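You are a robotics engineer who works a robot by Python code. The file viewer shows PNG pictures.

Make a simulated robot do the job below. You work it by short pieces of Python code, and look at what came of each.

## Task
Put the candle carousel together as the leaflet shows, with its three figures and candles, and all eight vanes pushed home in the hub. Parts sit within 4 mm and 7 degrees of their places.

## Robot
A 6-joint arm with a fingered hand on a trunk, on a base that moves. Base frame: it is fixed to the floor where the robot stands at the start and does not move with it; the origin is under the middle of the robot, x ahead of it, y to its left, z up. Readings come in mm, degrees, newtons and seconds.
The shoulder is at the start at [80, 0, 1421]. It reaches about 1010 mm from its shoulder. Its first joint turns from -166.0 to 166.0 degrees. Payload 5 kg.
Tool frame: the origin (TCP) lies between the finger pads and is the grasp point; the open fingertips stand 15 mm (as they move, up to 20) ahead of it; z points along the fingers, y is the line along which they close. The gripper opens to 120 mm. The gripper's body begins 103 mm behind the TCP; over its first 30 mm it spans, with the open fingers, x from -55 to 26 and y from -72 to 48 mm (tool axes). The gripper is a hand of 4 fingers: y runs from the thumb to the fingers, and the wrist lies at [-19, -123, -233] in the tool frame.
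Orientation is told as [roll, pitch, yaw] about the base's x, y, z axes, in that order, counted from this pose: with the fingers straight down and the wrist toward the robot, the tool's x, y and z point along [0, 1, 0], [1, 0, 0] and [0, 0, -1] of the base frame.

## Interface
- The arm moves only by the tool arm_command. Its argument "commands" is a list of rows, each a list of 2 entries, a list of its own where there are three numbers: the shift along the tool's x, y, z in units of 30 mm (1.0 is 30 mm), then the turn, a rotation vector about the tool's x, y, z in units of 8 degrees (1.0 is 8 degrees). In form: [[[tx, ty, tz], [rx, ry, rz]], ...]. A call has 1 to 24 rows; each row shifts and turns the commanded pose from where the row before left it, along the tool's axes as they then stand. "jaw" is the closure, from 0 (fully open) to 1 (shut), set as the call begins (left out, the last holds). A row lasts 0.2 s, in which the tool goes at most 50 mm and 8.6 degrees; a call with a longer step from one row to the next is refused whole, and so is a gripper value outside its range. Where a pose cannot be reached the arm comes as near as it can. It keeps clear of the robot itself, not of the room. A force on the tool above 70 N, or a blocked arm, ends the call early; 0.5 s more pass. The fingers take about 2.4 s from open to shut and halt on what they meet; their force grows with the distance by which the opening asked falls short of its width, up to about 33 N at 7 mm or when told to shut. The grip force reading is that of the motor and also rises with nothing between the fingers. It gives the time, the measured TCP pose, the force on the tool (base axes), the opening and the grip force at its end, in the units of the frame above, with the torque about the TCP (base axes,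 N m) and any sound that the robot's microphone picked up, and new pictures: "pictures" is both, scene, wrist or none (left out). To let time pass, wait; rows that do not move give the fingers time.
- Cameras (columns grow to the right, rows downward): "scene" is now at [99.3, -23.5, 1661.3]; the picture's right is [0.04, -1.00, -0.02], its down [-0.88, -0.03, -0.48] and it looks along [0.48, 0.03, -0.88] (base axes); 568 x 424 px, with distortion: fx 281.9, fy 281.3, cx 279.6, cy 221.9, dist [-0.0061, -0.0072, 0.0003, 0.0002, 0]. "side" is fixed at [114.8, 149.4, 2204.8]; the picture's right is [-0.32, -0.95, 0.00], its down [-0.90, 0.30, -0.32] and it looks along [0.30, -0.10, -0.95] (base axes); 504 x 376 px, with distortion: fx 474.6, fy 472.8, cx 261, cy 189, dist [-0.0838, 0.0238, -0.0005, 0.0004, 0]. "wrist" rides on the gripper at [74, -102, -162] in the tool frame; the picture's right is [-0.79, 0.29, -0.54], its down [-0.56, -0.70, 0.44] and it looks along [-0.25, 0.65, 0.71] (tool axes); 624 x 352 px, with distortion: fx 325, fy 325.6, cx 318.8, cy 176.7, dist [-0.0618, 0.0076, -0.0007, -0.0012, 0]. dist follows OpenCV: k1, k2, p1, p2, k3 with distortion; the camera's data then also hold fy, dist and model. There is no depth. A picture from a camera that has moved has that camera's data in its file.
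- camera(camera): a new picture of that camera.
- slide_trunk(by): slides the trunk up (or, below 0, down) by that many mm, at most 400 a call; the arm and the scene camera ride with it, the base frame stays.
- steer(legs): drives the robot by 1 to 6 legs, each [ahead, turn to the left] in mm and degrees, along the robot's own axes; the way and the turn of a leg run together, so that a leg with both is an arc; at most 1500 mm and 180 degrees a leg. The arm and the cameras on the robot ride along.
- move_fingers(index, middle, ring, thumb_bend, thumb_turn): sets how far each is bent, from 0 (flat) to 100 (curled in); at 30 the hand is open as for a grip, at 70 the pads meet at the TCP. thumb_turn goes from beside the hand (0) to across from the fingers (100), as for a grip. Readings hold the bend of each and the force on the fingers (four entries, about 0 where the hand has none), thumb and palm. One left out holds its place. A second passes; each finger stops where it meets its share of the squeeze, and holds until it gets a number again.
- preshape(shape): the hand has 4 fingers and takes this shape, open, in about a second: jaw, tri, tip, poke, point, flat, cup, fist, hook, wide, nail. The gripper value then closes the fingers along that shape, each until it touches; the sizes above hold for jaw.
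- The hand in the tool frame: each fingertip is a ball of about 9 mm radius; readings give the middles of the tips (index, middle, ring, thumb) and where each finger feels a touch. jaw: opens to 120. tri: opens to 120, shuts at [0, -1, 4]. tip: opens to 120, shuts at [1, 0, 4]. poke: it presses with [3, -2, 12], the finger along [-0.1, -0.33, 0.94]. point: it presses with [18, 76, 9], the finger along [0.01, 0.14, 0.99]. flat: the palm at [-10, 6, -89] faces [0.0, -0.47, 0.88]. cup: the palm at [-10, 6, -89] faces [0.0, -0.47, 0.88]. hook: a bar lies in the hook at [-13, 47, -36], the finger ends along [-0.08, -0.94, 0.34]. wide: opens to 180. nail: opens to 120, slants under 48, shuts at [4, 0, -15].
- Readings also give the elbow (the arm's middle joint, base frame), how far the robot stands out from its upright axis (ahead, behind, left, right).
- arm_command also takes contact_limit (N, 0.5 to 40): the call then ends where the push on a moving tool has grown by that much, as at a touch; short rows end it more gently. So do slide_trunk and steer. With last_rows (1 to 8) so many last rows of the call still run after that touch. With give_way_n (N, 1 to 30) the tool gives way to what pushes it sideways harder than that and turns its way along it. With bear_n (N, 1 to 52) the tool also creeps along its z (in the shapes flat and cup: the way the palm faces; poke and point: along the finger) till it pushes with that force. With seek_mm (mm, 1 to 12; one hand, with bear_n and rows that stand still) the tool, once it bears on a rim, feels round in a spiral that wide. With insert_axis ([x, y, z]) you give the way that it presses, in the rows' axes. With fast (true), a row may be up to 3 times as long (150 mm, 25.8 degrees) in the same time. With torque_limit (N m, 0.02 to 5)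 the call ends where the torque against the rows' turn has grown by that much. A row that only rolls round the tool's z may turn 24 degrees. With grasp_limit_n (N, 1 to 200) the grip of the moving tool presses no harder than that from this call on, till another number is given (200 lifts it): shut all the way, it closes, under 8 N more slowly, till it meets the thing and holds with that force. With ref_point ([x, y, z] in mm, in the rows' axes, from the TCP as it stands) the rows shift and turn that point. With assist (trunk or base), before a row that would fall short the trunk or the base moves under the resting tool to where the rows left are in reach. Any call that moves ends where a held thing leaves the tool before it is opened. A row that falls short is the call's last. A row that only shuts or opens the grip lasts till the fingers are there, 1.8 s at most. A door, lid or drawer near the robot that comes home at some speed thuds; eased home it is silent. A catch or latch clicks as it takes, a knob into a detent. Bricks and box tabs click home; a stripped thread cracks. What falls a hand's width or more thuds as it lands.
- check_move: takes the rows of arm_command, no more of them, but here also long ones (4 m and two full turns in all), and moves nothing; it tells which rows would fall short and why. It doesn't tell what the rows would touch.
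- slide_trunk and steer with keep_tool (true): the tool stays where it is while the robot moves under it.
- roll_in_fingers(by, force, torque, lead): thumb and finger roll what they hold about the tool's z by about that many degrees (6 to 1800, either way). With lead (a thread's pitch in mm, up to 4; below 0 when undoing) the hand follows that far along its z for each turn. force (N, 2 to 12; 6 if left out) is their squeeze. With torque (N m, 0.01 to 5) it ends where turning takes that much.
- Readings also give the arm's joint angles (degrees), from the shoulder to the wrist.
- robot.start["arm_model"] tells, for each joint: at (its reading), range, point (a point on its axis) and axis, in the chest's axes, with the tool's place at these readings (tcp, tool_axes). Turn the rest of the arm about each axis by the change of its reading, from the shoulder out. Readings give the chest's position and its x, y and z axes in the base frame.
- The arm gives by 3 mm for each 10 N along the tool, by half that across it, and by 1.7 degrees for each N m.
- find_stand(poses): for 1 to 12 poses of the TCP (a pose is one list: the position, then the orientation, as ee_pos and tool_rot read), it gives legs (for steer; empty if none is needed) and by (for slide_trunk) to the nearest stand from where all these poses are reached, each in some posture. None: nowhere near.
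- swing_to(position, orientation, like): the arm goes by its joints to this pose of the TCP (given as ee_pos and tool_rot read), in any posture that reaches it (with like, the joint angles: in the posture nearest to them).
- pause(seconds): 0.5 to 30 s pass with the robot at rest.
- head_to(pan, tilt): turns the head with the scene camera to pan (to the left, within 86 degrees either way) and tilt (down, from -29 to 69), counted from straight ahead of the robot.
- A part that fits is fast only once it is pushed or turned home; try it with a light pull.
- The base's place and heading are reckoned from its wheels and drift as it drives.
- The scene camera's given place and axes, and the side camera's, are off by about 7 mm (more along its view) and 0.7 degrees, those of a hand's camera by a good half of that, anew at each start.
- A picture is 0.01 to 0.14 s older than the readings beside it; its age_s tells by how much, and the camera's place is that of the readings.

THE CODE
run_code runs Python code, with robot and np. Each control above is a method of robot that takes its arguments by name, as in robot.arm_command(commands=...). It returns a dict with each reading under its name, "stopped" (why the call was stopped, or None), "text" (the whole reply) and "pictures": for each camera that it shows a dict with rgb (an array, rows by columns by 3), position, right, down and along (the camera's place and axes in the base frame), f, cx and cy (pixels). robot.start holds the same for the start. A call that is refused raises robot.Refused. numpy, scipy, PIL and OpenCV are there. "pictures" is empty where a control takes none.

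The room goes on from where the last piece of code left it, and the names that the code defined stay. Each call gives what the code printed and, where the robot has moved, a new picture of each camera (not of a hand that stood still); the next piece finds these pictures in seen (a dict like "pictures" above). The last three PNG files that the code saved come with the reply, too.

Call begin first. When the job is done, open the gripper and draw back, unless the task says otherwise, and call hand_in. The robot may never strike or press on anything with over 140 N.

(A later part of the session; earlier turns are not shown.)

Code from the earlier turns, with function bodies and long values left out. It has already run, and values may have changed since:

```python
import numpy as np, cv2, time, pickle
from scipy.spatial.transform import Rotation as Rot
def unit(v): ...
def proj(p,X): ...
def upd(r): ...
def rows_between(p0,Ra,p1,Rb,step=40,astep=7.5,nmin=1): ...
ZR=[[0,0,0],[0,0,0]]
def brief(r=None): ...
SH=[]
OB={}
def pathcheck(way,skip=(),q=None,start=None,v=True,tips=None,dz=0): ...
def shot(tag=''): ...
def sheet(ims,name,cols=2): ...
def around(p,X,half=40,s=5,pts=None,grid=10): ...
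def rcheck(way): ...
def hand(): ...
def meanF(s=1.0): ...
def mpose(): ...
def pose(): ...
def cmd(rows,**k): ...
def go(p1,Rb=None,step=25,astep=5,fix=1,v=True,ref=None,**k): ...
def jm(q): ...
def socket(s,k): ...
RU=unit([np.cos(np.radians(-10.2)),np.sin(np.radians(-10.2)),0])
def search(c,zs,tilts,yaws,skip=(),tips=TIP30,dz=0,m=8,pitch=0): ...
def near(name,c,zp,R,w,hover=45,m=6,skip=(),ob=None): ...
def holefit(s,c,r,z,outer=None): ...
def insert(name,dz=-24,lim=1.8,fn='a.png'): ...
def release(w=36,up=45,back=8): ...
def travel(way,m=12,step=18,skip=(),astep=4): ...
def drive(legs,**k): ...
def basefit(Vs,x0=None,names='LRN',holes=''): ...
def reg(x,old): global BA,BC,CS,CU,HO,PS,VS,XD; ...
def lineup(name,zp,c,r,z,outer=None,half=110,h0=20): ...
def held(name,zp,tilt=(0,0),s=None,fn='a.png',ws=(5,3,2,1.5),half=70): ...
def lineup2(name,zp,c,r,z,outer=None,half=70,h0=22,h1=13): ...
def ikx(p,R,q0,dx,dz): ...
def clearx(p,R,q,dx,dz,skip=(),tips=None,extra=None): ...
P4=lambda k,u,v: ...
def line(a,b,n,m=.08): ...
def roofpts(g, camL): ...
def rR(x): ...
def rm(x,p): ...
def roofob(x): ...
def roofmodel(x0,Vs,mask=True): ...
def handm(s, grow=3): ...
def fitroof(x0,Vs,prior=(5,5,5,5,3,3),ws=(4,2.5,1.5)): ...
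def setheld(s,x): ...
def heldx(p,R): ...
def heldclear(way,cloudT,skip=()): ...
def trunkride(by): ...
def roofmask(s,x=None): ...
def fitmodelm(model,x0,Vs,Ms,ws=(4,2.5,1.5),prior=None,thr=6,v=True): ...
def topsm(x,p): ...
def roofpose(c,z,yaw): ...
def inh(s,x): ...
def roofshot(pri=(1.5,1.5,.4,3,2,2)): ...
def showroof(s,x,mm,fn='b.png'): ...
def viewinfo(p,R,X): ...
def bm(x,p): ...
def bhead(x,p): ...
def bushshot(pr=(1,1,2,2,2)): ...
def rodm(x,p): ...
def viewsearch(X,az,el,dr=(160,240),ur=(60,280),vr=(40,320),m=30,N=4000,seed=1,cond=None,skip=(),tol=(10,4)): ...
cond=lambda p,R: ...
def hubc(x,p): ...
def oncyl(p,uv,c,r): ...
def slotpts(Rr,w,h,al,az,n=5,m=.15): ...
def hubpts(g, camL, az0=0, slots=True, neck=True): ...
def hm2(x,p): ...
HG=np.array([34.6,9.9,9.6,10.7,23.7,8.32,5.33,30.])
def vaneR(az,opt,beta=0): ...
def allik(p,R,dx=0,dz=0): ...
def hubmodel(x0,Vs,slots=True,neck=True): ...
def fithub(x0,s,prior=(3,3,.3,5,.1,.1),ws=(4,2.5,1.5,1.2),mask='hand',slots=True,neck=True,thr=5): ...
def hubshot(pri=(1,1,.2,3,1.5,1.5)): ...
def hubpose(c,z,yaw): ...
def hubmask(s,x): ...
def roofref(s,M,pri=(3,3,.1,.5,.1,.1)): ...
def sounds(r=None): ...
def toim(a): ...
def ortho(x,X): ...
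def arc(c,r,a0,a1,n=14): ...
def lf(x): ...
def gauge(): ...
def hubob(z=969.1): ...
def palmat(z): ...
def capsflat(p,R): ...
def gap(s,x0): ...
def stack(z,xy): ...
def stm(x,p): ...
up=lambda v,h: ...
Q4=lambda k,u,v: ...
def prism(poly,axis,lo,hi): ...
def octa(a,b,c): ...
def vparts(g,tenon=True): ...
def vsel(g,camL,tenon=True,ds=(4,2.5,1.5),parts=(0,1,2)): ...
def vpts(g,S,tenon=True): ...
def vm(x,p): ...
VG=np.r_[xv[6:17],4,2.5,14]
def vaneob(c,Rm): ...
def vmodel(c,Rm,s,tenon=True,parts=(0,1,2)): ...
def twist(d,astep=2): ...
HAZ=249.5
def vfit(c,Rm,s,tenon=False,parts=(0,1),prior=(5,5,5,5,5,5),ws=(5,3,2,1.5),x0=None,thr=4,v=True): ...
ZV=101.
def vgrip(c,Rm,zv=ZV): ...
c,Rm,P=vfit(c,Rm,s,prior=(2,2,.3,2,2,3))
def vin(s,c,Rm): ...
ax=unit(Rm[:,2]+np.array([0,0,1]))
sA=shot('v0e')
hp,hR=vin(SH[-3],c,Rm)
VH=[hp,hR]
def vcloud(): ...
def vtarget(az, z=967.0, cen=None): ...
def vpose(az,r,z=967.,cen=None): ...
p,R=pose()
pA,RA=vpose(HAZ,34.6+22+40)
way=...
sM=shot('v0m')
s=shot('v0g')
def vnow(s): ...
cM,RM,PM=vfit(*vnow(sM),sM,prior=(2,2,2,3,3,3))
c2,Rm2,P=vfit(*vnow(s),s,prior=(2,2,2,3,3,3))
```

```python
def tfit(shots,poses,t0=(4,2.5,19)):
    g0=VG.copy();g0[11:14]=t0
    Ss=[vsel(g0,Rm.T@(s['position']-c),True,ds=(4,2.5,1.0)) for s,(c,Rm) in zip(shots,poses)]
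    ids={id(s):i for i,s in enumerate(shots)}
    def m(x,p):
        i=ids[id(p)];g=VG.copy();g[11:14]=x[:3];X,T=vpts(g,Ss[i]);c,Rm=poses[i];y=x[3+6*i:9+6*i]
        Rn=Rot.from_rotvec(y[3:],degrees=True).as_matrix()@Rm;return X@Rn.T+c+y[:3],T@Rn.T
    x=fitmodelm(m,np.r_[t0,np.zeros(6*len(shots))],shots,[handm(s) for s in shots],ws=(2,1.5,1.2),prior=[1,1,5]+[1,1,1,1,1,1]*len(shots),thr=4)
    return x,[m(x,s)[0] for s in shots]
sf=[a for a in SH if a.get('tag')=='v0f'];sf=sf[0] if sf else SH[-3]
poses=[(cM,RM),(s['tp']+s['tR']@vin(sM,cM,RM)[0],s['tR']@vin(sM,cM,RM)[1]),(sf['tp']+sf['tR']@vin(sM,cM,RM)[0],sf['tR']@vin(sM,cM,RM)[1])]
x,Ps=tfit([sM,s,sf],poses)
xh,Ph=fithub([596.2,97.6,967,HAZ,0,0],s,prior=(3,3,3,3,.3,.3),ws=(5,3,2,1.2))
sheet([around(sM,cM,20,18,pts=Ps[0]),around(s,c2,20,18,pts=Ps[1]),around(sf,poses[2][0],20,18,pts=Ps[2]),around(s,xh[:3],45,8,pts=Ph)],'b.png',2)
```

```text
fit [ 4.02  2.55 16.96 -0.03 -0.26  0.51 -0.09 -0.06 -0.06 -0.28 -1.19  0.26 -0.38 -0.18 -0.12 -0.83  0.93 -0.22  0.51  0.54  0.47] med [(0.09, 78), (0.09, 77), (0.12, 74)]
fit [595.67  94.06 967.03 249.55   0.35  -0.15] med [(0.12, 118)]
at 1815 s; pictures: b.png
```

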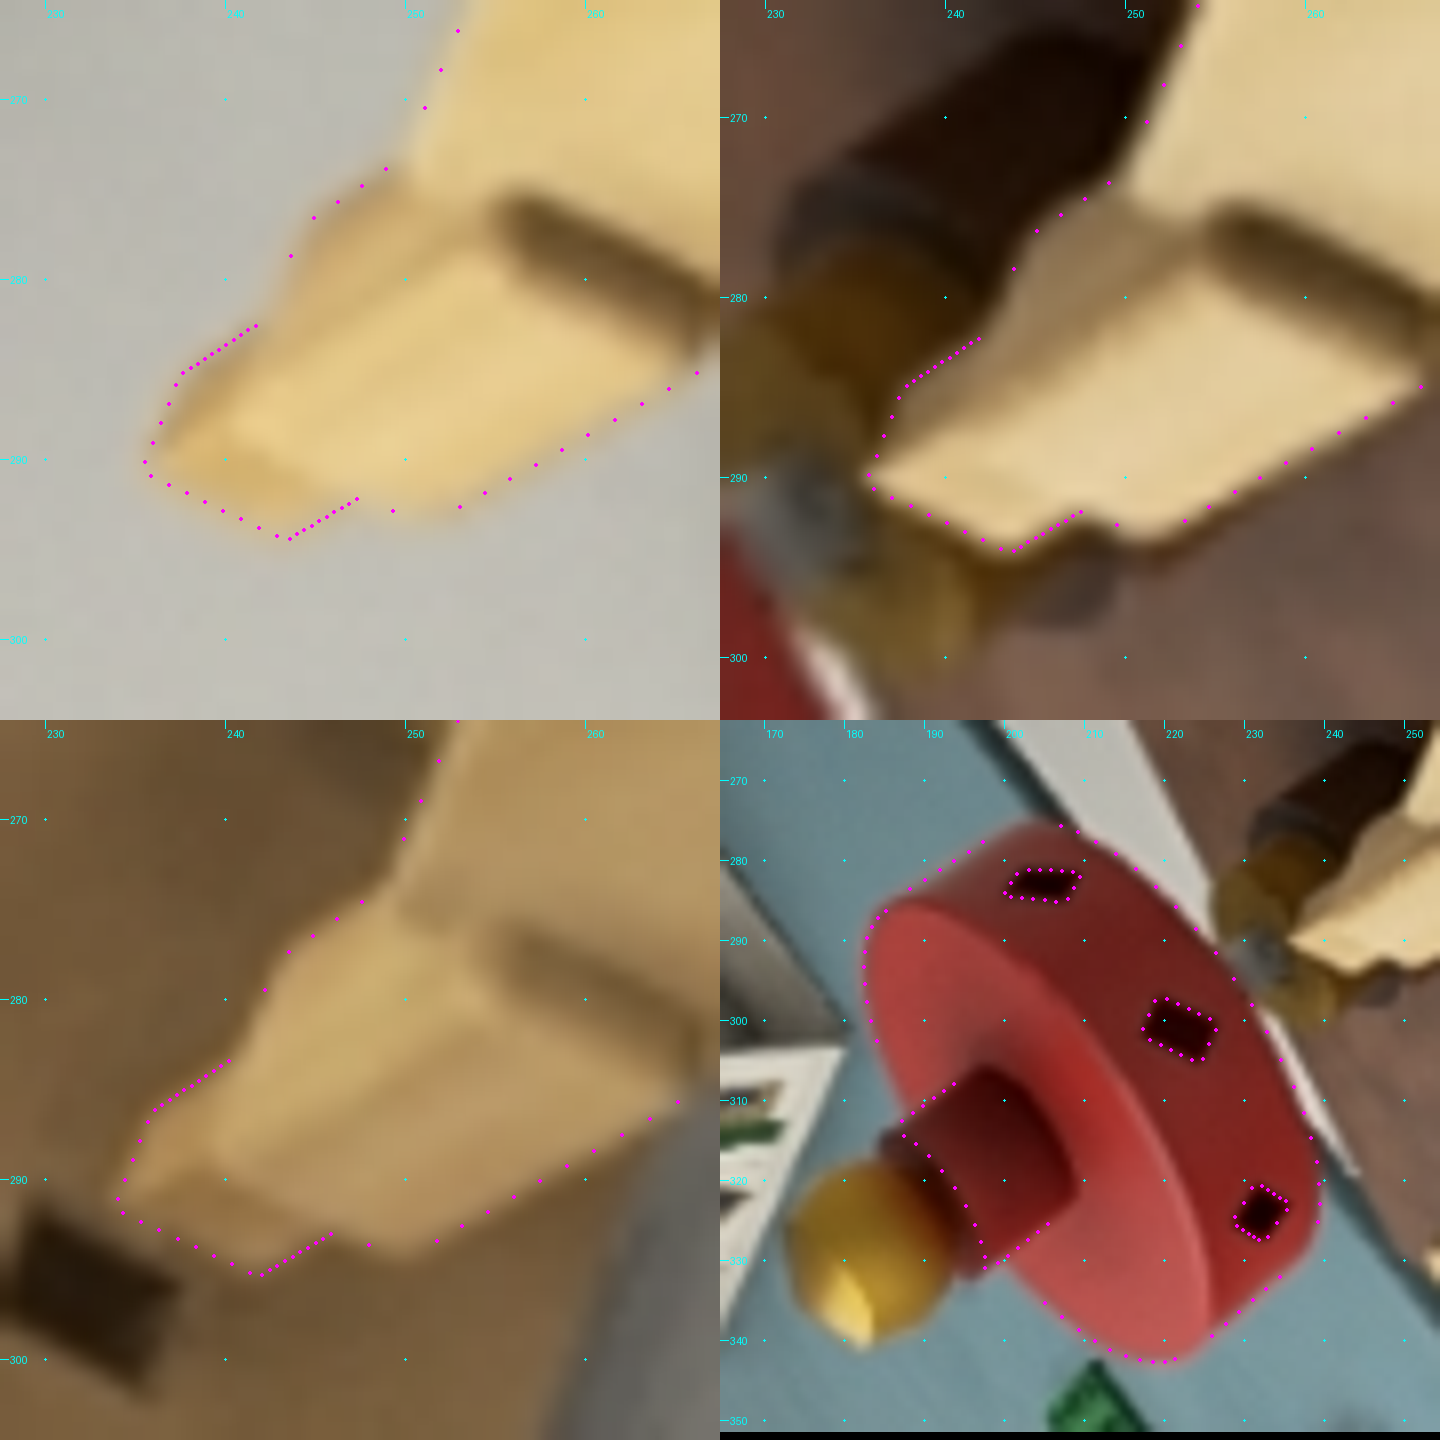

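```python
import cv2
HG0=HG.copy();HG[:7]=HG0[:7]*35/34.6;VG[11:14]=[4.0,2.5,17.0]
def vmask(s,c,Rm,d=3,M=None):
    M=np.zeros((352,624),np.uint8) if M is None else M
    for V,E,PL in vparts(VG):
        X=V@Rm.T+c
        if ((X-s['position'])@s['along']).min()<20: continue
        uv=proj(s,X)
        if np.abs(uv).max()>3000: continue
        cv2.fillConvexPoly(M,cv2.convexHull(np.round(uv).astype(np.int32)),1)
    return cv2.dilate(M,np.ones((2*d+1,2*d+1),np.uint8)) if d else M
def vface(ten=True):
    b0,z0,b1,z1,b2,z2,z3,t,hw,ht,ln,tw,tt,tl=VG
    poly=np.array([[b0,z0],[b1,z1],[b2,z2],[0,z3],[-b2,z2],[-b1,z1],[-b0,z0]]);M=[]
    for i in range(6):
        a,b=poly[i],poly[i+1];n=int(np.linalg.norm(b-a)/4)+1;e=1.5*unit(b-a)
        if i==5: b=a+(b-a)*.8
        M.append(line([a[0]+e[0],-t,a[1]+e[1]],[b[0]-e[0],-t,b[1]-e[1]],n))
    return M
def vfit2(s,c,Rm,prior=(1,1,1,2,2,2),ws=(3,2,1.3),dep=0,v=False):
    # near-face edges of the blade + outline of neck and tenon; dep: length of tenon hidden in the hub
    S=vsel(VG,Rm.T@(s['position']-c),True,ds=(4,2.0,1.0),parts=(1,2));X,T=vpts(VG,S)
    k=(X[:,2]>-VG[13]+dep-1e-6)&((X[:,2]>=0)|(dep<13));X,T=X[k],T[k]
    F=vface();X=np.vstack([X]+[a[0] for a in F]);T=np.vstack([T]+[a[1] for a in F]);piv=np.array([0,0,ZV]);g=c+Rm@piv
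    def m(x,p):
        Rn=Rm@Rot.from_rotvec(x[3:6],degrees=True).as_matrix();return (X-piv)@Rn.T+g+Rm@x[:3],T@Rn.T
    x=fitmodelm(m,np.zeros(6),[s],[handm(s)],ws=ws,prior=prior,thr=4,v=v)
    Rn=Rm@Rot.from_rotvec(x[3:6],degrees=True).as_matrix();return g+Rm@x[:3]-Rn@piv,Rn,m(x,s)[0]
HX=np.array([596.8,97.4,966.0,HAZ,0,0]);SEATED=[]
def rel(s,dep=0,hprior=(1.5,1.5,1.5,2,.3,.3),upd_=True,v=True):
    global VH
    c,Rm,P=vfit2(s,*vnow(s),dep=dep)
    if upd_: VH=list(vin(s,c,Rm))
    M=vmask(s,c,Rm,2)
    for da in SEATED:
        C,Rw,er=vtarget(HX[3]+da,HX[2],HX[:2]);M=M|vmask(s,C+er*35,Rw,3)
    M=((handm(s)>0)&(M==0)).astype(np.uint8)
    m=hubmodel(HX.copy(),[s],True,True)
    xh=fitmodelm(m,HX.copy(),[s],[M],ws=(4,2.5,1.5,1.2),prior=hprior,thr=5,v=False);Ph=m(xh,s)[0]
    C,Rw,er=vtarget(xh[3],xh[2],xh[:2]);tip=c-Rm[:,2]*VG[13];e=Rw.T@(tip-C-er*35);a=Rot.from_matrix(Rw.T@Rm).as_rotvec(degrees=True)
    ray=Rw.T@unit(tip-s['position']);e0=e-ray*e[2]/ray[2]
    if v: print('hub',np.round(xh,2),'| tip u,v,gap',np.round(e,2),'ang',np.round(a,1),'| if touching',np.round(e0[:2],2),'| pinch',np.round(VH[0]+VH[1]@[0,0,ZV],1),'tipT',np.round(VH[0]-VH[1][:,2]*VG[13],1))
    return dict(e=e,a=a,e0=e0,xh=xh,Rw=Rw,c=c,Rm=Rm,P=np.vstack([P,Ph]),tip=tip,s=s,ray=ray)
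VH=list(vin(sM,cM,RM))
o=rel(sM) if False else None
o=rel(s,hprior=(3,3,3,3,.3,.3))
def aim(o,gap,du=0,dv=0,rot=True,**k):
    # move so that the tenon tip stands gap mm before the slot, lined up
    p,R=pose();s=o['s'];tipT=VH[0]-VH[1][:,2]*VG[13]
    d=o['Rw']@(np.array([du,dv,gap])-o['e']);Rn=(o['Rw']@o['Rm'].T)@R if rot else R
    go(p+R@tipT+d-Rn@tipT,Rn,step=k.pop('step',5),astep=2,fix=0,v=False,ref=tipT,**k)
aim(o,12)
s=shot('v0h');o=rel(s)
sheet([around(s,o['tip'],22,16,pts=o['P']),around(s,o['tip'],22,16),around(s,o['tip']+o['Rm'][:,2]*40,90,4,pts=o['P'])],'b.png',2)
```

```text
hub [596.97  97.82 965.49 249.55   0.33  -0.14] | tip u,v,gap [-0.15 -1.02 48.18] ang [0.8 0.1 1.4] | if touching [13.22 18.88] | pinch [ 0.4 -1.6  0.2] tipT [  0.7  -7.8 118. ]
hub [597.77  97.66 964.58 249.53   0.28  -0.14] | tip u,v,gap [-1.91 -0.71 12.99] ang [-0.4  0.7  0.3] | if touching [1.8  4.29] | pinch [ 0.9 -1.6 -0.2] tipT [  2.8  -8.5 117.6]
at 1819 s; pictures: scene, wrist, side, b.png
```

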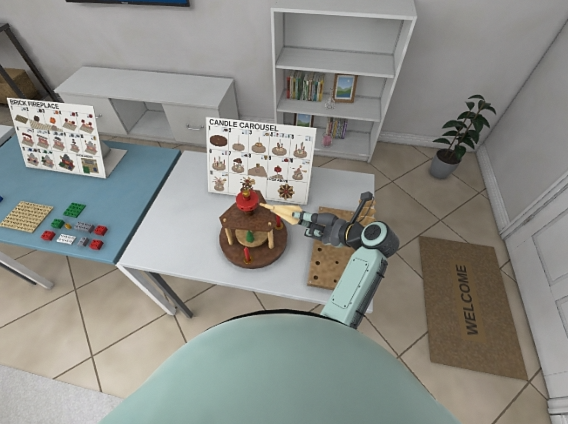

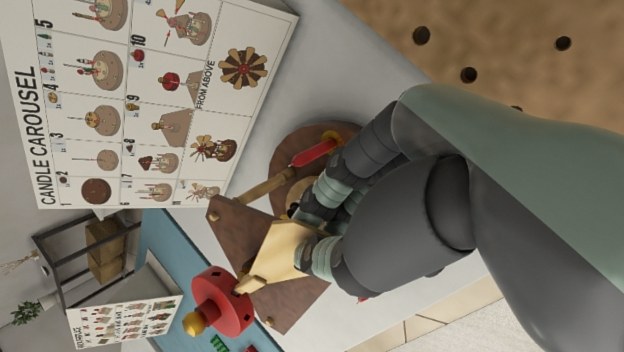

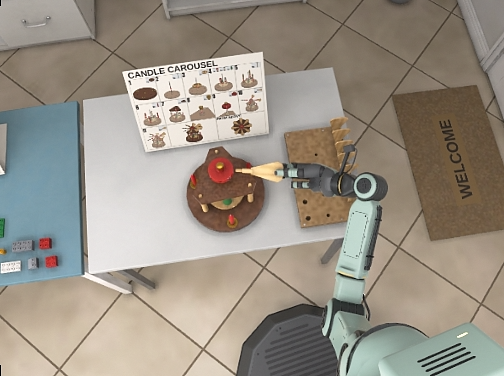

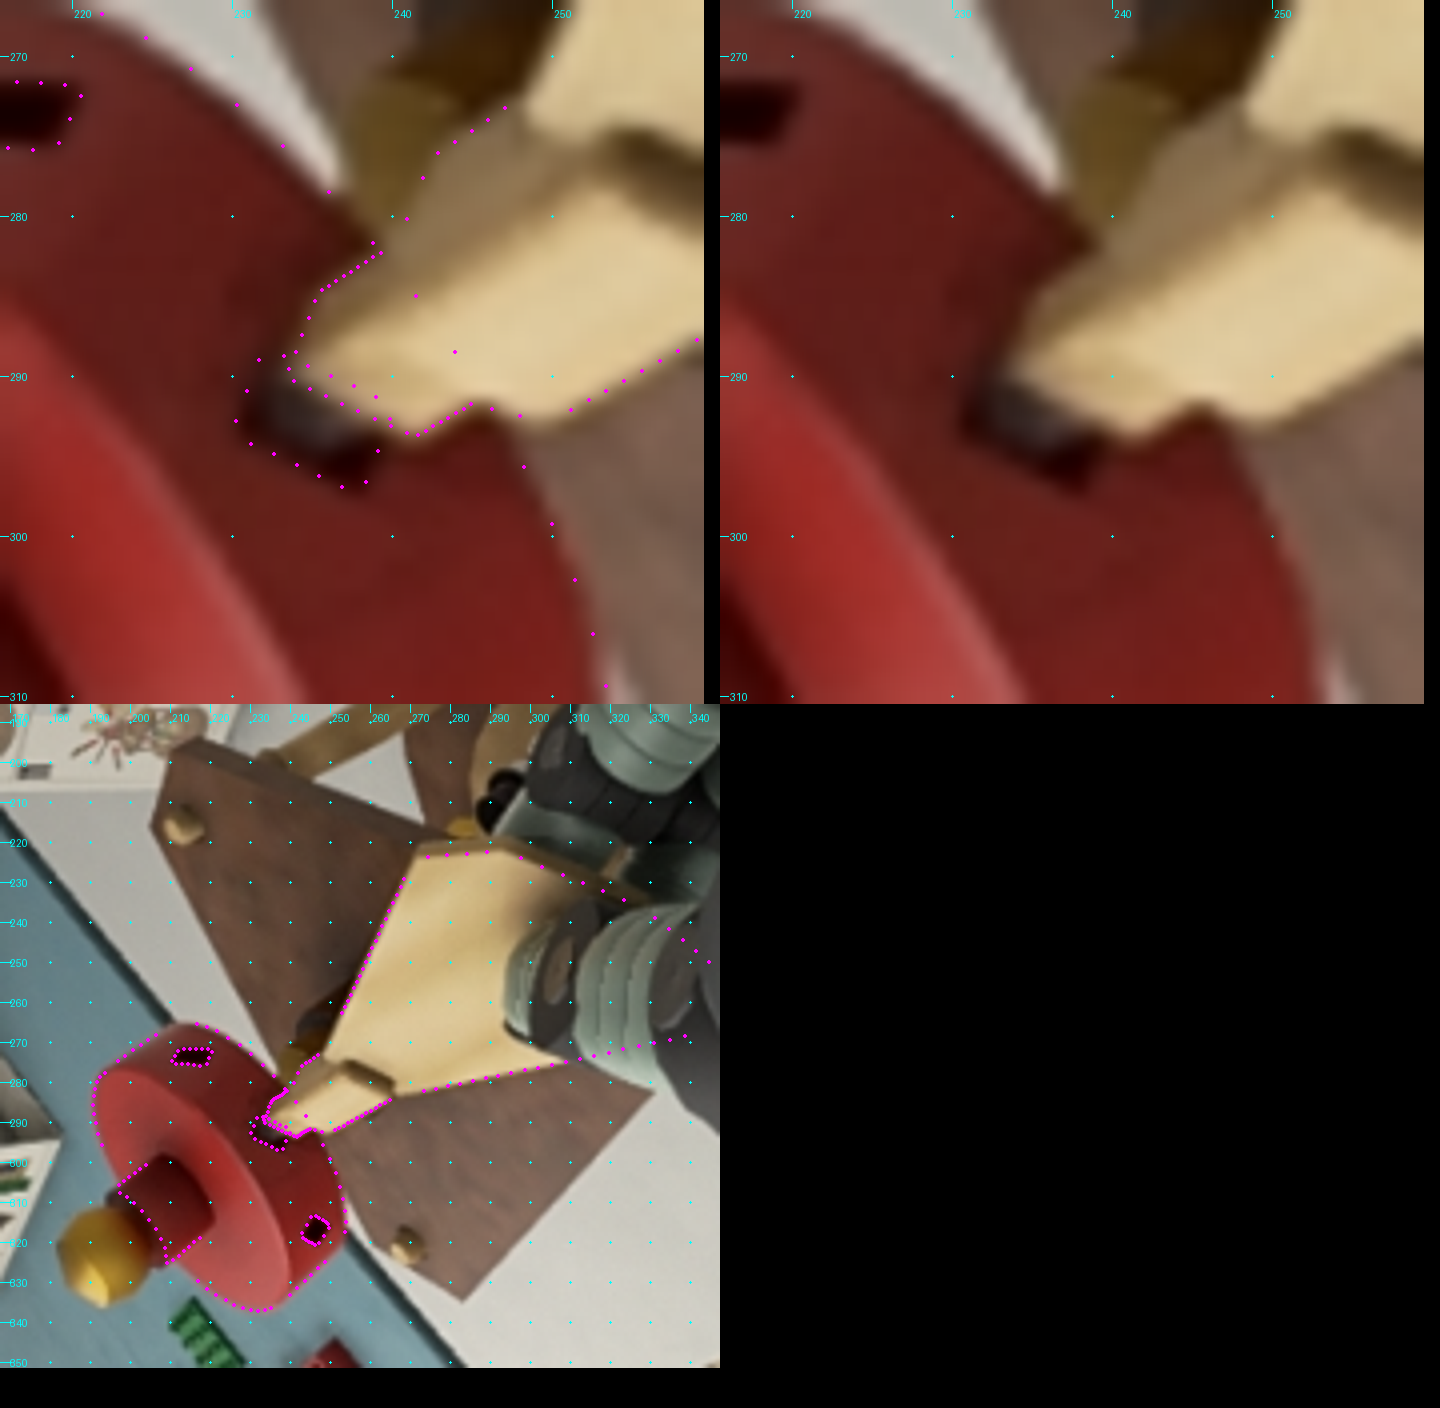

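```python
PV=np.array([0.3,-0.2,3.3])
def rel(s,dep=0,hprior=(1.,1.,1.,2,.3,.3),v=True,vprior=(.7,.12,.15,2,2,2)):
    global VH
    R_=VH[1];g=VH[0]+R_@[0,0,ZV];g=np.array([g[0],PV[1],PV[2]]);VH=[g-R_@[0,0,ZV],R_]
    c,Rm,P=vfit2(s,*vnow(s),dep=dep,prior=vprior,ws=(4,2.5,1.5,1.3))
    VH=list(vin(s,c,Rm))
    M=vmask(s,c,Rm,2)
    for da in SEATED:
        C,Rw,er=vtarget(HX[3]+da,HX[2],HX[:2]);M=M|vmask(s,C+er*35,Rw,3)
    M=((handm(s)>0)&(M==0)).astype(np.uint8)
    m=hubmodel(HX.copy(),[s],True,True)
    xh=fitmodelm(m,HX.copy(),[s],[M],ws=(4,2.5,1.5,1.2),prior=hprior,thr=5,v=False);Ph=m(xh,s)[0]
    C,Rw,er=vtarget(xh[3],xh[2],xh[:2]);tip=c-Rm[:,2]*VG[13];e=Rw.T@(tip-C-er*35);a=Rot.from_matrix(Rw.T@Rm).as_rotvec(degrees=True)
    ray=Rw.T@unit(tip-s['position']);e0=e-ray*e[2]/ray[2]
    if v: print('hub',np.round(xh[:4],1),'| u,v,gap',np.round(e,2),'ang',np.round(a,1),'| touch',np.round(e0[:2],2),'| pinch',np.round(VH[0]+VH[1]@[0,0,ZV],1),'tipT',np.round(VH[0]-VH[1][:,2]*VG[13],1),'px',np.round(proj(s,tip),1))
    return dict(e=e,a=a,e0=e0,xh=xh,Rw=Rw,c=c,Rm=Rm,P=np.vstack([P,Ph]),tip=tip,s=s,ray=ray)
o=rel(SH[-2]);o=rel(SH[-1])
for i in range(4):
    upd(robot.pause(seconds=1));s=shot('v0w');o=rel(s)
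hand()
sheet([around(s,o['tip'],22,16,pts=o['P']),around(s,o['tip']+o['Rm'][:,2]*40,88,4,pts=o['P'])],'b.png',2)
```

```text
hub [596.9  97.7 965.5 249.5] | u,v,gap [ 0.71  0.21 45.03] ang [0.6 0.2 0.7] | touch [13.21 18.81] | pinch [-0.4 -0.1  3.3] tipT [ -0.1  -6.7 121.1] px [240.6 289.7]
hub [597.7  97.6 964.6 249.5] | u,v,gap [-0.97  0.52  9.65] ang [-0.6  0.7 -0.6] | touch [1.78 4.23] | pinch [-0.  -0.1  3.1] tipT [  1.9  -7.4 120.9] px [238.4 289.3]
hub [597.7  97.7 964.6 249.5] | u,v,gap [-0.96  0.49  9.68] ang [-0.6  0.8 -0.6] | touch [1.8  4.21] | pinch [-0.  -0.1  3.1] tipT [  1.9  -7.5 120.9] px [238.4 289.4]
hub [597.7  97.6 964.6 249.5] | u,v,gap [-0.97  0.53  9.64] ang [-0.6  0.7 -0.6] | touch [1.79 4.24] | pinch [-0.  -0.1  3.1] tipT [  1.9  -7.4 120.9] px [238.4 289.3]
hub [597.7  97.5 964.6 249.5] | u,v,gap [-0.94  0.54  9.6 ] ang [-0.6  0.8 -0.6] | touch [1.8  4.23] | pinch [-0.  -0.   3.1] tipT [  1.9  -7.4 120.9] px [238.4 289.4]
hub [597.7  97.6 964.6 249.6] | u,v,gap [-0.87  0.47  9.7 ] ang [-0.6  0.8 -0.5] | touch [1.9 4.2] | pinch [-0.1 -0.1  3.1] tipT [  1.8  -7.5 120.9] px [238.4 289.4]
  w 0.2 gf 11.8 ff [5.8, 4.7, 0.0, 0.0, 10.6, 0.0] tips [[10.9, 7.6, 5.2], [-11.3, 8.6, 3.3], [-32.6, -5.1, -77.7], [0.0, -9.4, 2.3]] [[11.2, 0.7, 4.8], [-12.1, 1.8, 3.9], None, [0.2, -1.8, 4.2]]
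at 1823 s; pictures: scene, wrist, side, b.png
```

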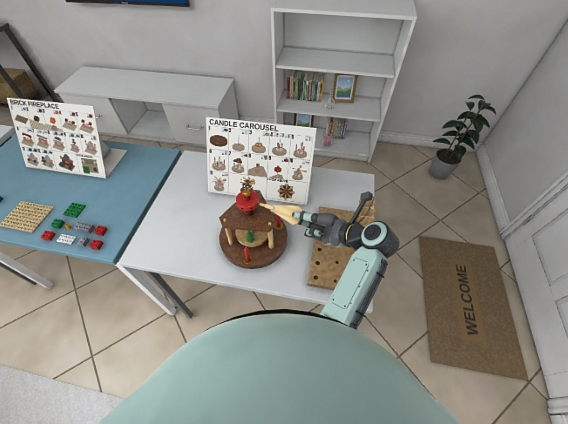

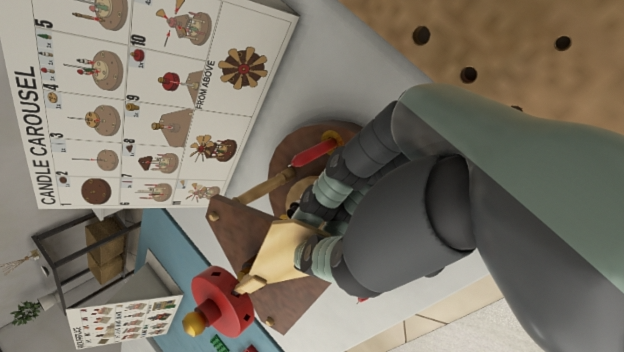

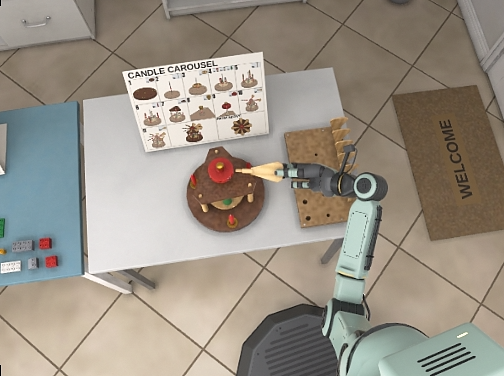

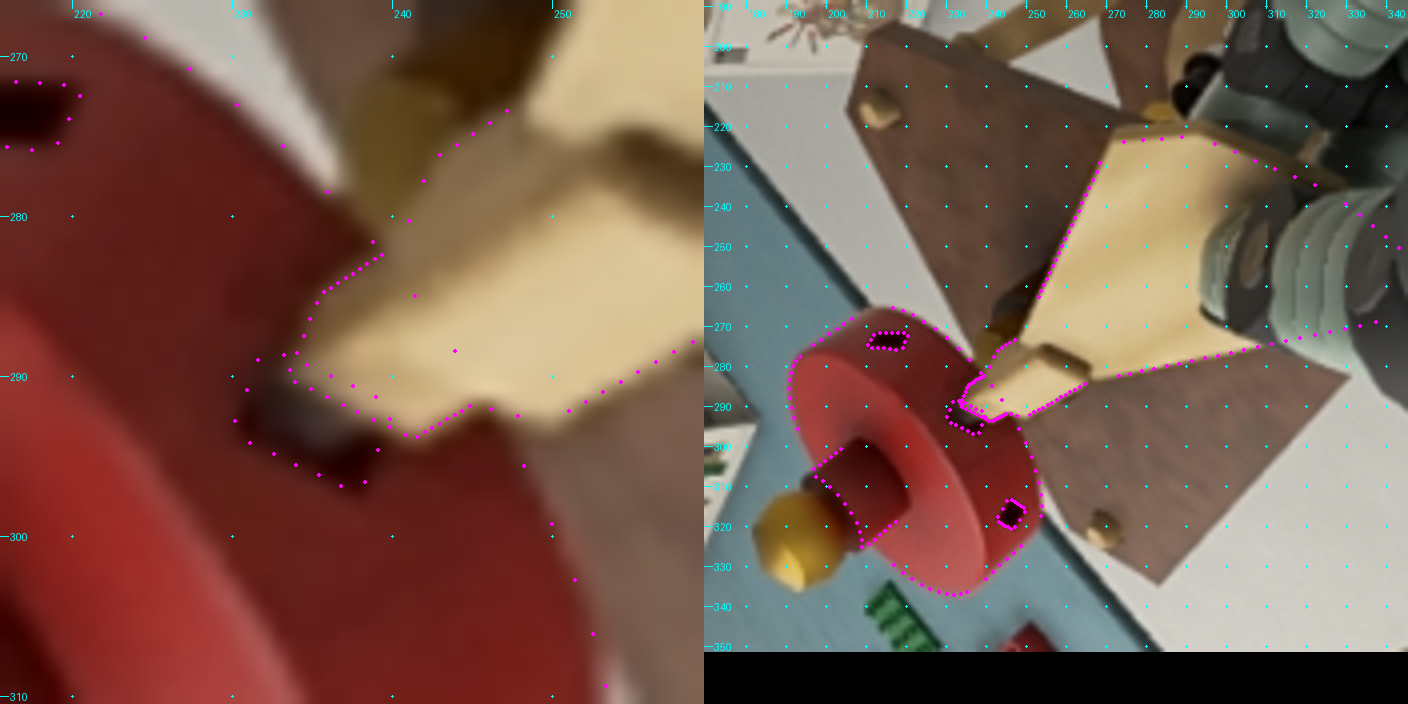

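```python
aim(o,4,rot=False,step=2,contact_limit=2);brief()
s=shot('v0i');o=rel(s)
sheet([around(s,o['tip'],22,16,pts=o['P']),around(s,o['tip'],22,16)],'b.png',2)
```

```text
t 1825.9 pos [541.8, -52.1, 963.1] rot [84.0, 63.3, -26.9] F [0.2, 0.9, -0.9] M [0.0, 0.03, 0.0] w 0.3 gf 11.9 stop: None
hub [597.2  98.4 964.9 249.7] | u,v,gap [0.76 1.1  3.35] ang [-0.5  0.3 -1.6] | touch [1.73 2.39] | pinch [-0.4 -0.1  3.2] tipT [  0.2  -7.2 120.9] px [240.1 290. ]
at 1826 s; pictures: scene, wrist, side, b.png
```

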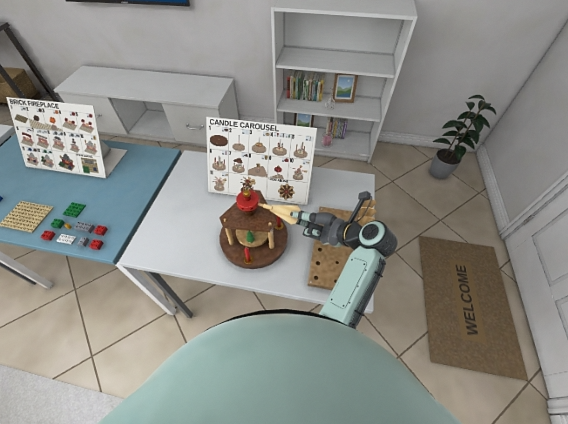

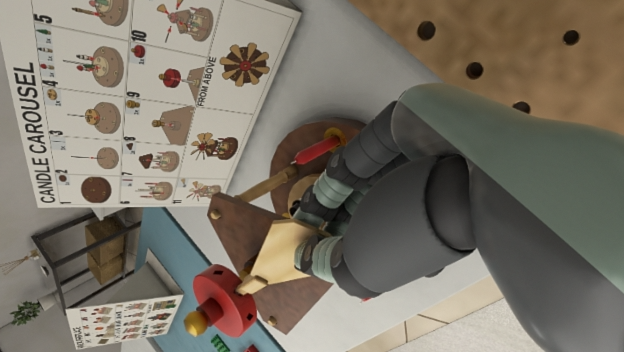

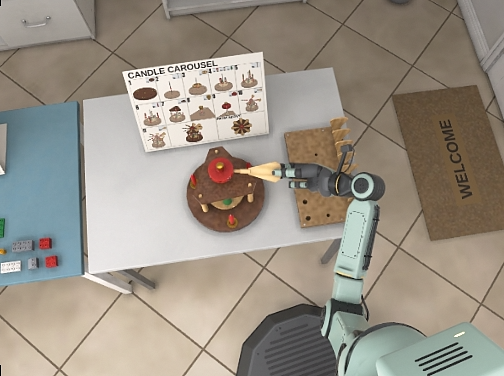

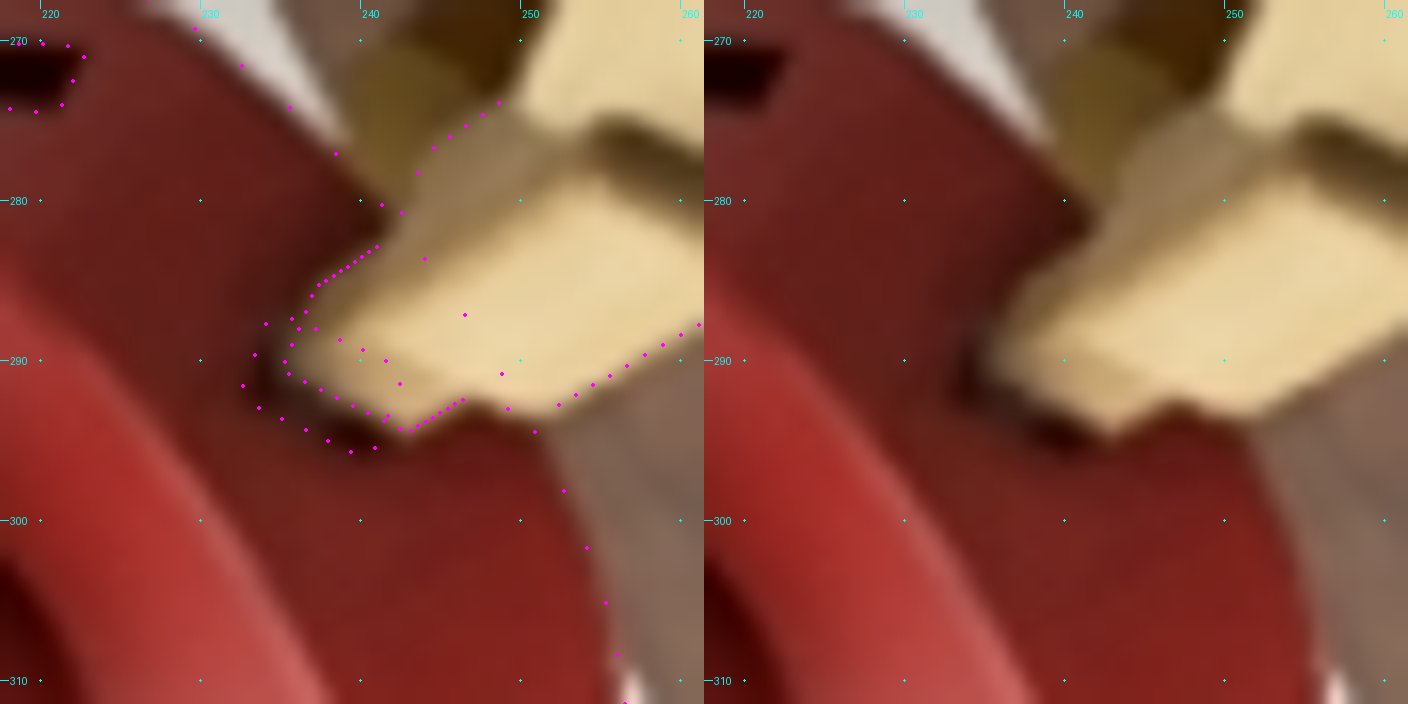

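```python
for i in range(3):
    cmd([ZR]*3);s=shot('t');o=rel(s)
for i in range(3):
    p,R=pose();go(p+o['Rw']@np.array([0,0,1.0*(-1)**i]),step=2,fix=0,v=False);s=shot('t');o=rel(s)
hand()
```

```text
hub [597.2  98.4 964.9 249.7] | u,v,gap [0.73 1.04 3.4 ] ang [-0.5  0.2 -1.6] | touch [1.71 2.35] | pinch [-0.4 -0.1  3.1] tipT [  0.2  -7.2 120.9] px [240.1 290. ]
hub [597.2  98.  965.4 249.8] | u,v,gap [0.86 1.09 3.59] ang [-0.5  0.5 -0.7] | touch [1.89 2.48] | pinch [-0.3 -0.1  3.1] tipT [  0.8  -7.4 120.9] px [239.5 289.9]
hub [596.8  98.7 966.5 249.7] | u,v,gap [0.98 0.38 3.39] ang [-0.6  0.4 -0.8] | touch [1.95 1.69] | pinch [-0.3 -0.1  3.2] tipT [  0.7  -7.3 120.9] px [239.5 289.9]
hub [597.   98.  965.6 249.8] | u,v,gap [1.88 0.78 4.49] ang [-0.6  0.4 -0.7] | touch [3.16 2.51] | pinch [-0.3 -0.1  3.2] tipT [  0.8  -7.4 120.9] px [239.5 289.9]
hub [597.1  98.5 965.6 249.7] | u,v,gap [1.9  0.08 3.86] ang [-0.6  0.4 -0.8] | touch [3.01 1.57] | pinch [-0.2 -0.1  3.1] tipT [  0.8  -7.4 120.9] px [239.5 289.9]
hub [597.5  97.9 966.2 249.7] | u,v,gap [0.55 0.27 5.28] ang [-0.6  0.7 -0.7] | touch [2.05 2.3 ] | pinch [-0.  -0.1  3.1] tipT [  1.6  -7.5 120.9] px [238.7 289.6]
  w 0.2 gf 11.7 ff [5.6, 5.2, 0.0, 0.1, 10.9, 0.0] tips [[11.6, 6.5, 3.9], [-11.1, 9.2, 4.0], [-32.6, -5.1, -77.7], [0.0, -9.4, 2.3]] [[11.3, 1.3, 4.0], [-11.4, 1.7, 3.9], None, [1.2, -1.7, 4.4]]
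at 1833 s; pictures: scene, wrist, side
```

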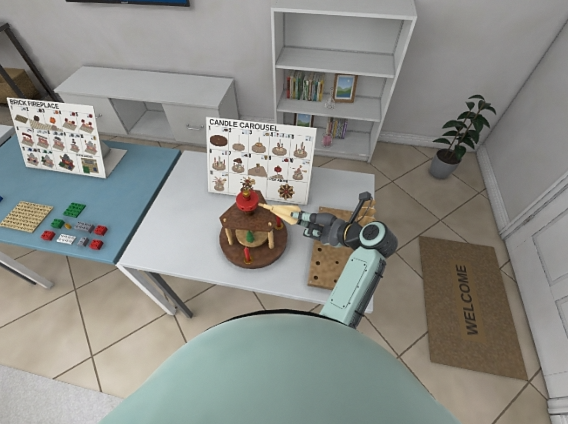

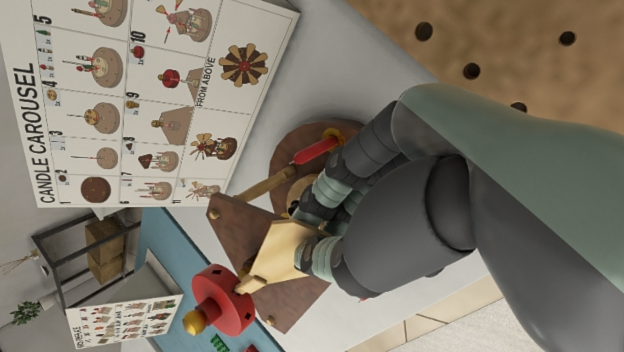

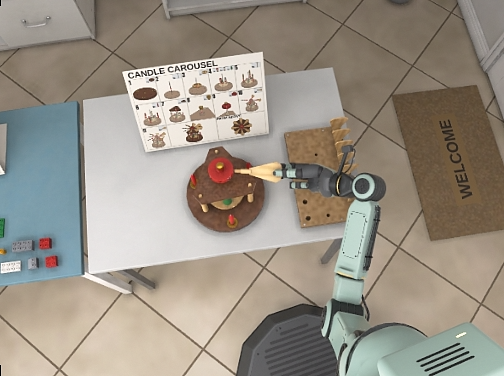

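```python
def lineup(gap=2.5,tol=.45,n=5,du=0,dv=0):
    global o,s
    for i in range(n):
        aim(o,gap,du,dv,rot=False,step=2);s=shot('t');o=rel(s)
        if np.abs(o['e'][:2]-[du,dv]).max()<tol: break
def feed(d,lim=1.5,per=1.0,du=0,dv=0):
    p,R=pose();r=cmd(rows_between(p,R,p+o['Rw']@np.array([du,dv,-d]),R,step=per),contact_limit=lim)
    stp=r['stopped'];snd=sounds(r);f=meanF()
    print('feed: stop',stp,'F(u,v,out)',np.round(o['Rw'].T@f,2),'TCP r %.1f'%((mpose()[0][:2]-HX[:2])@o['Rw'][:2,2]),snd);return stp
HX[:4]=[597.2,98.0,965.5,249.7]
lineup()
feed(6)
s=shot('v0j');o=rel(s,dep=3)
sheet([around(s,o['tip'],22,16,pts=o['P']),around(s,o['tip'],22,16)],'b.png',2)
```

```text
hub [597.   98.2 965.4 249.9] | u,v,gap [-0.32  0.44  1.24] ang [-0.4  0.8 -1.2] | touch [0.03 0.92] | pinch [ 0.2 -0.1  3.2] tipT [  1.8  -7.3 120.9] px [238.6 289.3]
feed: stop None F(u,v,out) [ 0.15 -0.1   0.02] TCP r 152.3 []
hub [597.1  98.3 964.9 249.4] | u,v,gap [-0.29 -0.37 -4.78] ang [-0.9  0.5 -1. ] | touch [-1.66 -2.19] | pinch [ 0.3 -0.   3.2] tipT [  1.8  -7.7 120.9] px [238.4 289.7]
at 1839 s; pictures: scene, wrist, side, b.png
```

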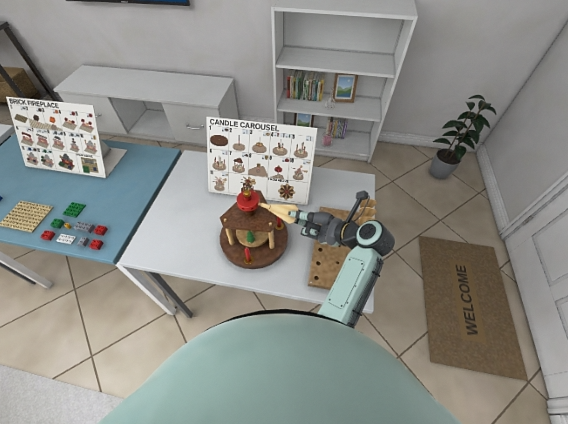

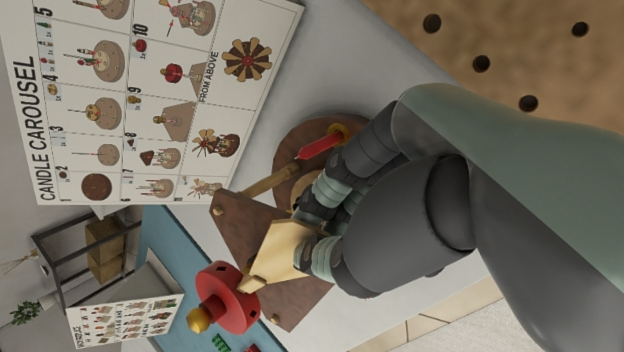

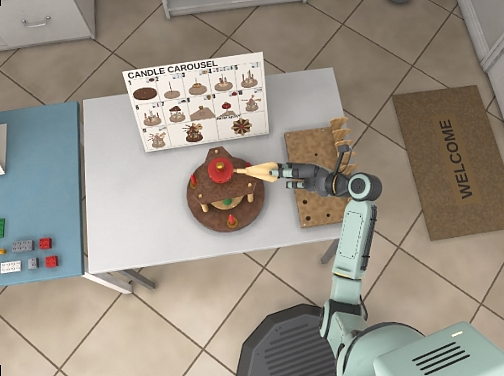

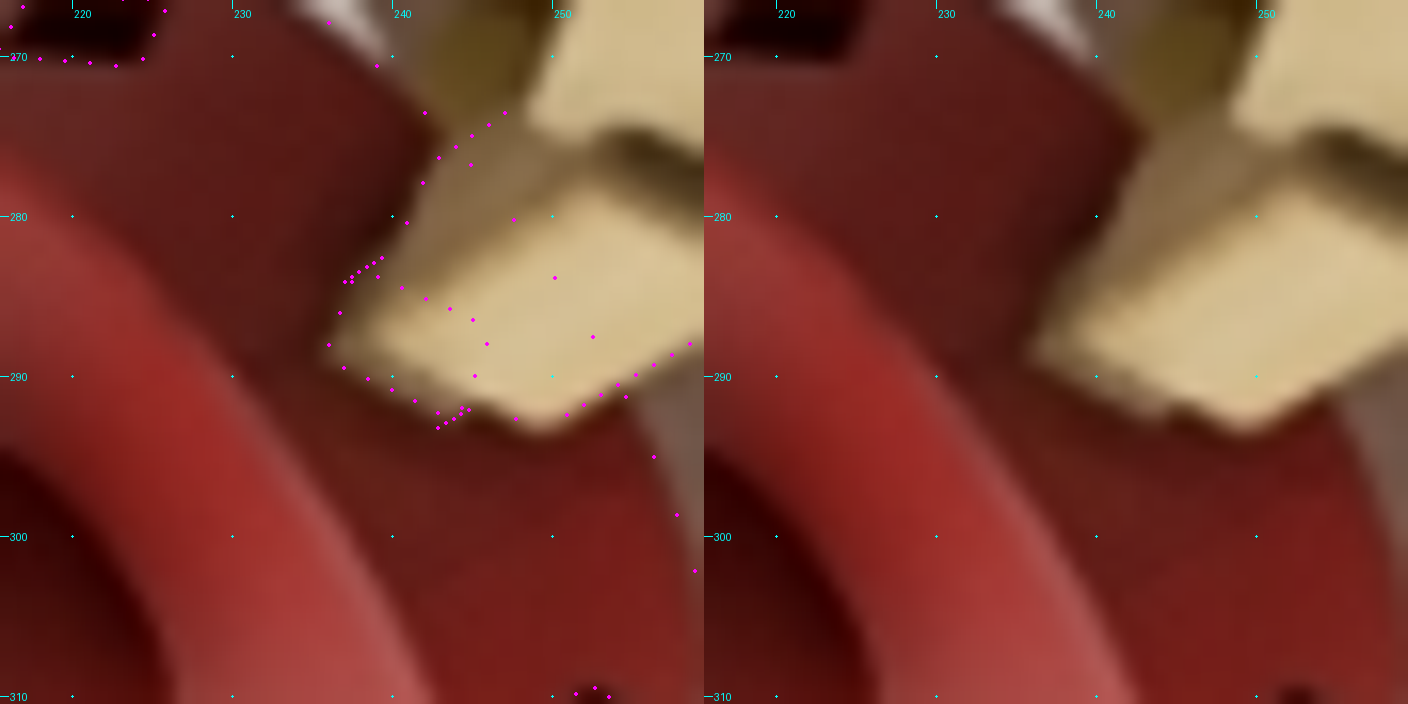

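```python
for d in (5,4):
    stp=feed(d,lim=1.5);s=shot('t');o=rel(s,dep=min(17,-o['e'][2]+d+1))
    if stp: break
sheet([around(s,o['tip'],22,16,pts=o['P']),around(s,o['tip'],22,16)],'b.png',2)
```

```text
feed: stop None F(u,v,out) [ 0.    0.31 -0.02] TCP r 147.3 []
hub [597.7  97.3 964.7 249.8] | u,v,gap [-0.2  -0.49 -9.73] ang [-0.7  0.8 -1. ] | touch [-2.94 -4.23] | pinch [ 0.2 -0.   3.1] tipT [  1.9  -7.7 120.9] px [238.3 289.7]
feed: stop None F(u,v,out) [ 0.17 -0.02 -0.04] TCP r 141.2 []
hub [597.5  97.8 965.9 249.7] | u,v,gap [ -0.13  -0.3  -14.9 ] ang [-0.7  0.7 -1.1] | touch [-4.36 -6.03] | pinch [ 0.2 -0.   3.1] tipT [  1.8  -7.7 120.9] px [238.4 289.7]
at 1843 s; pictures: scene, wrist, side, b.png
```

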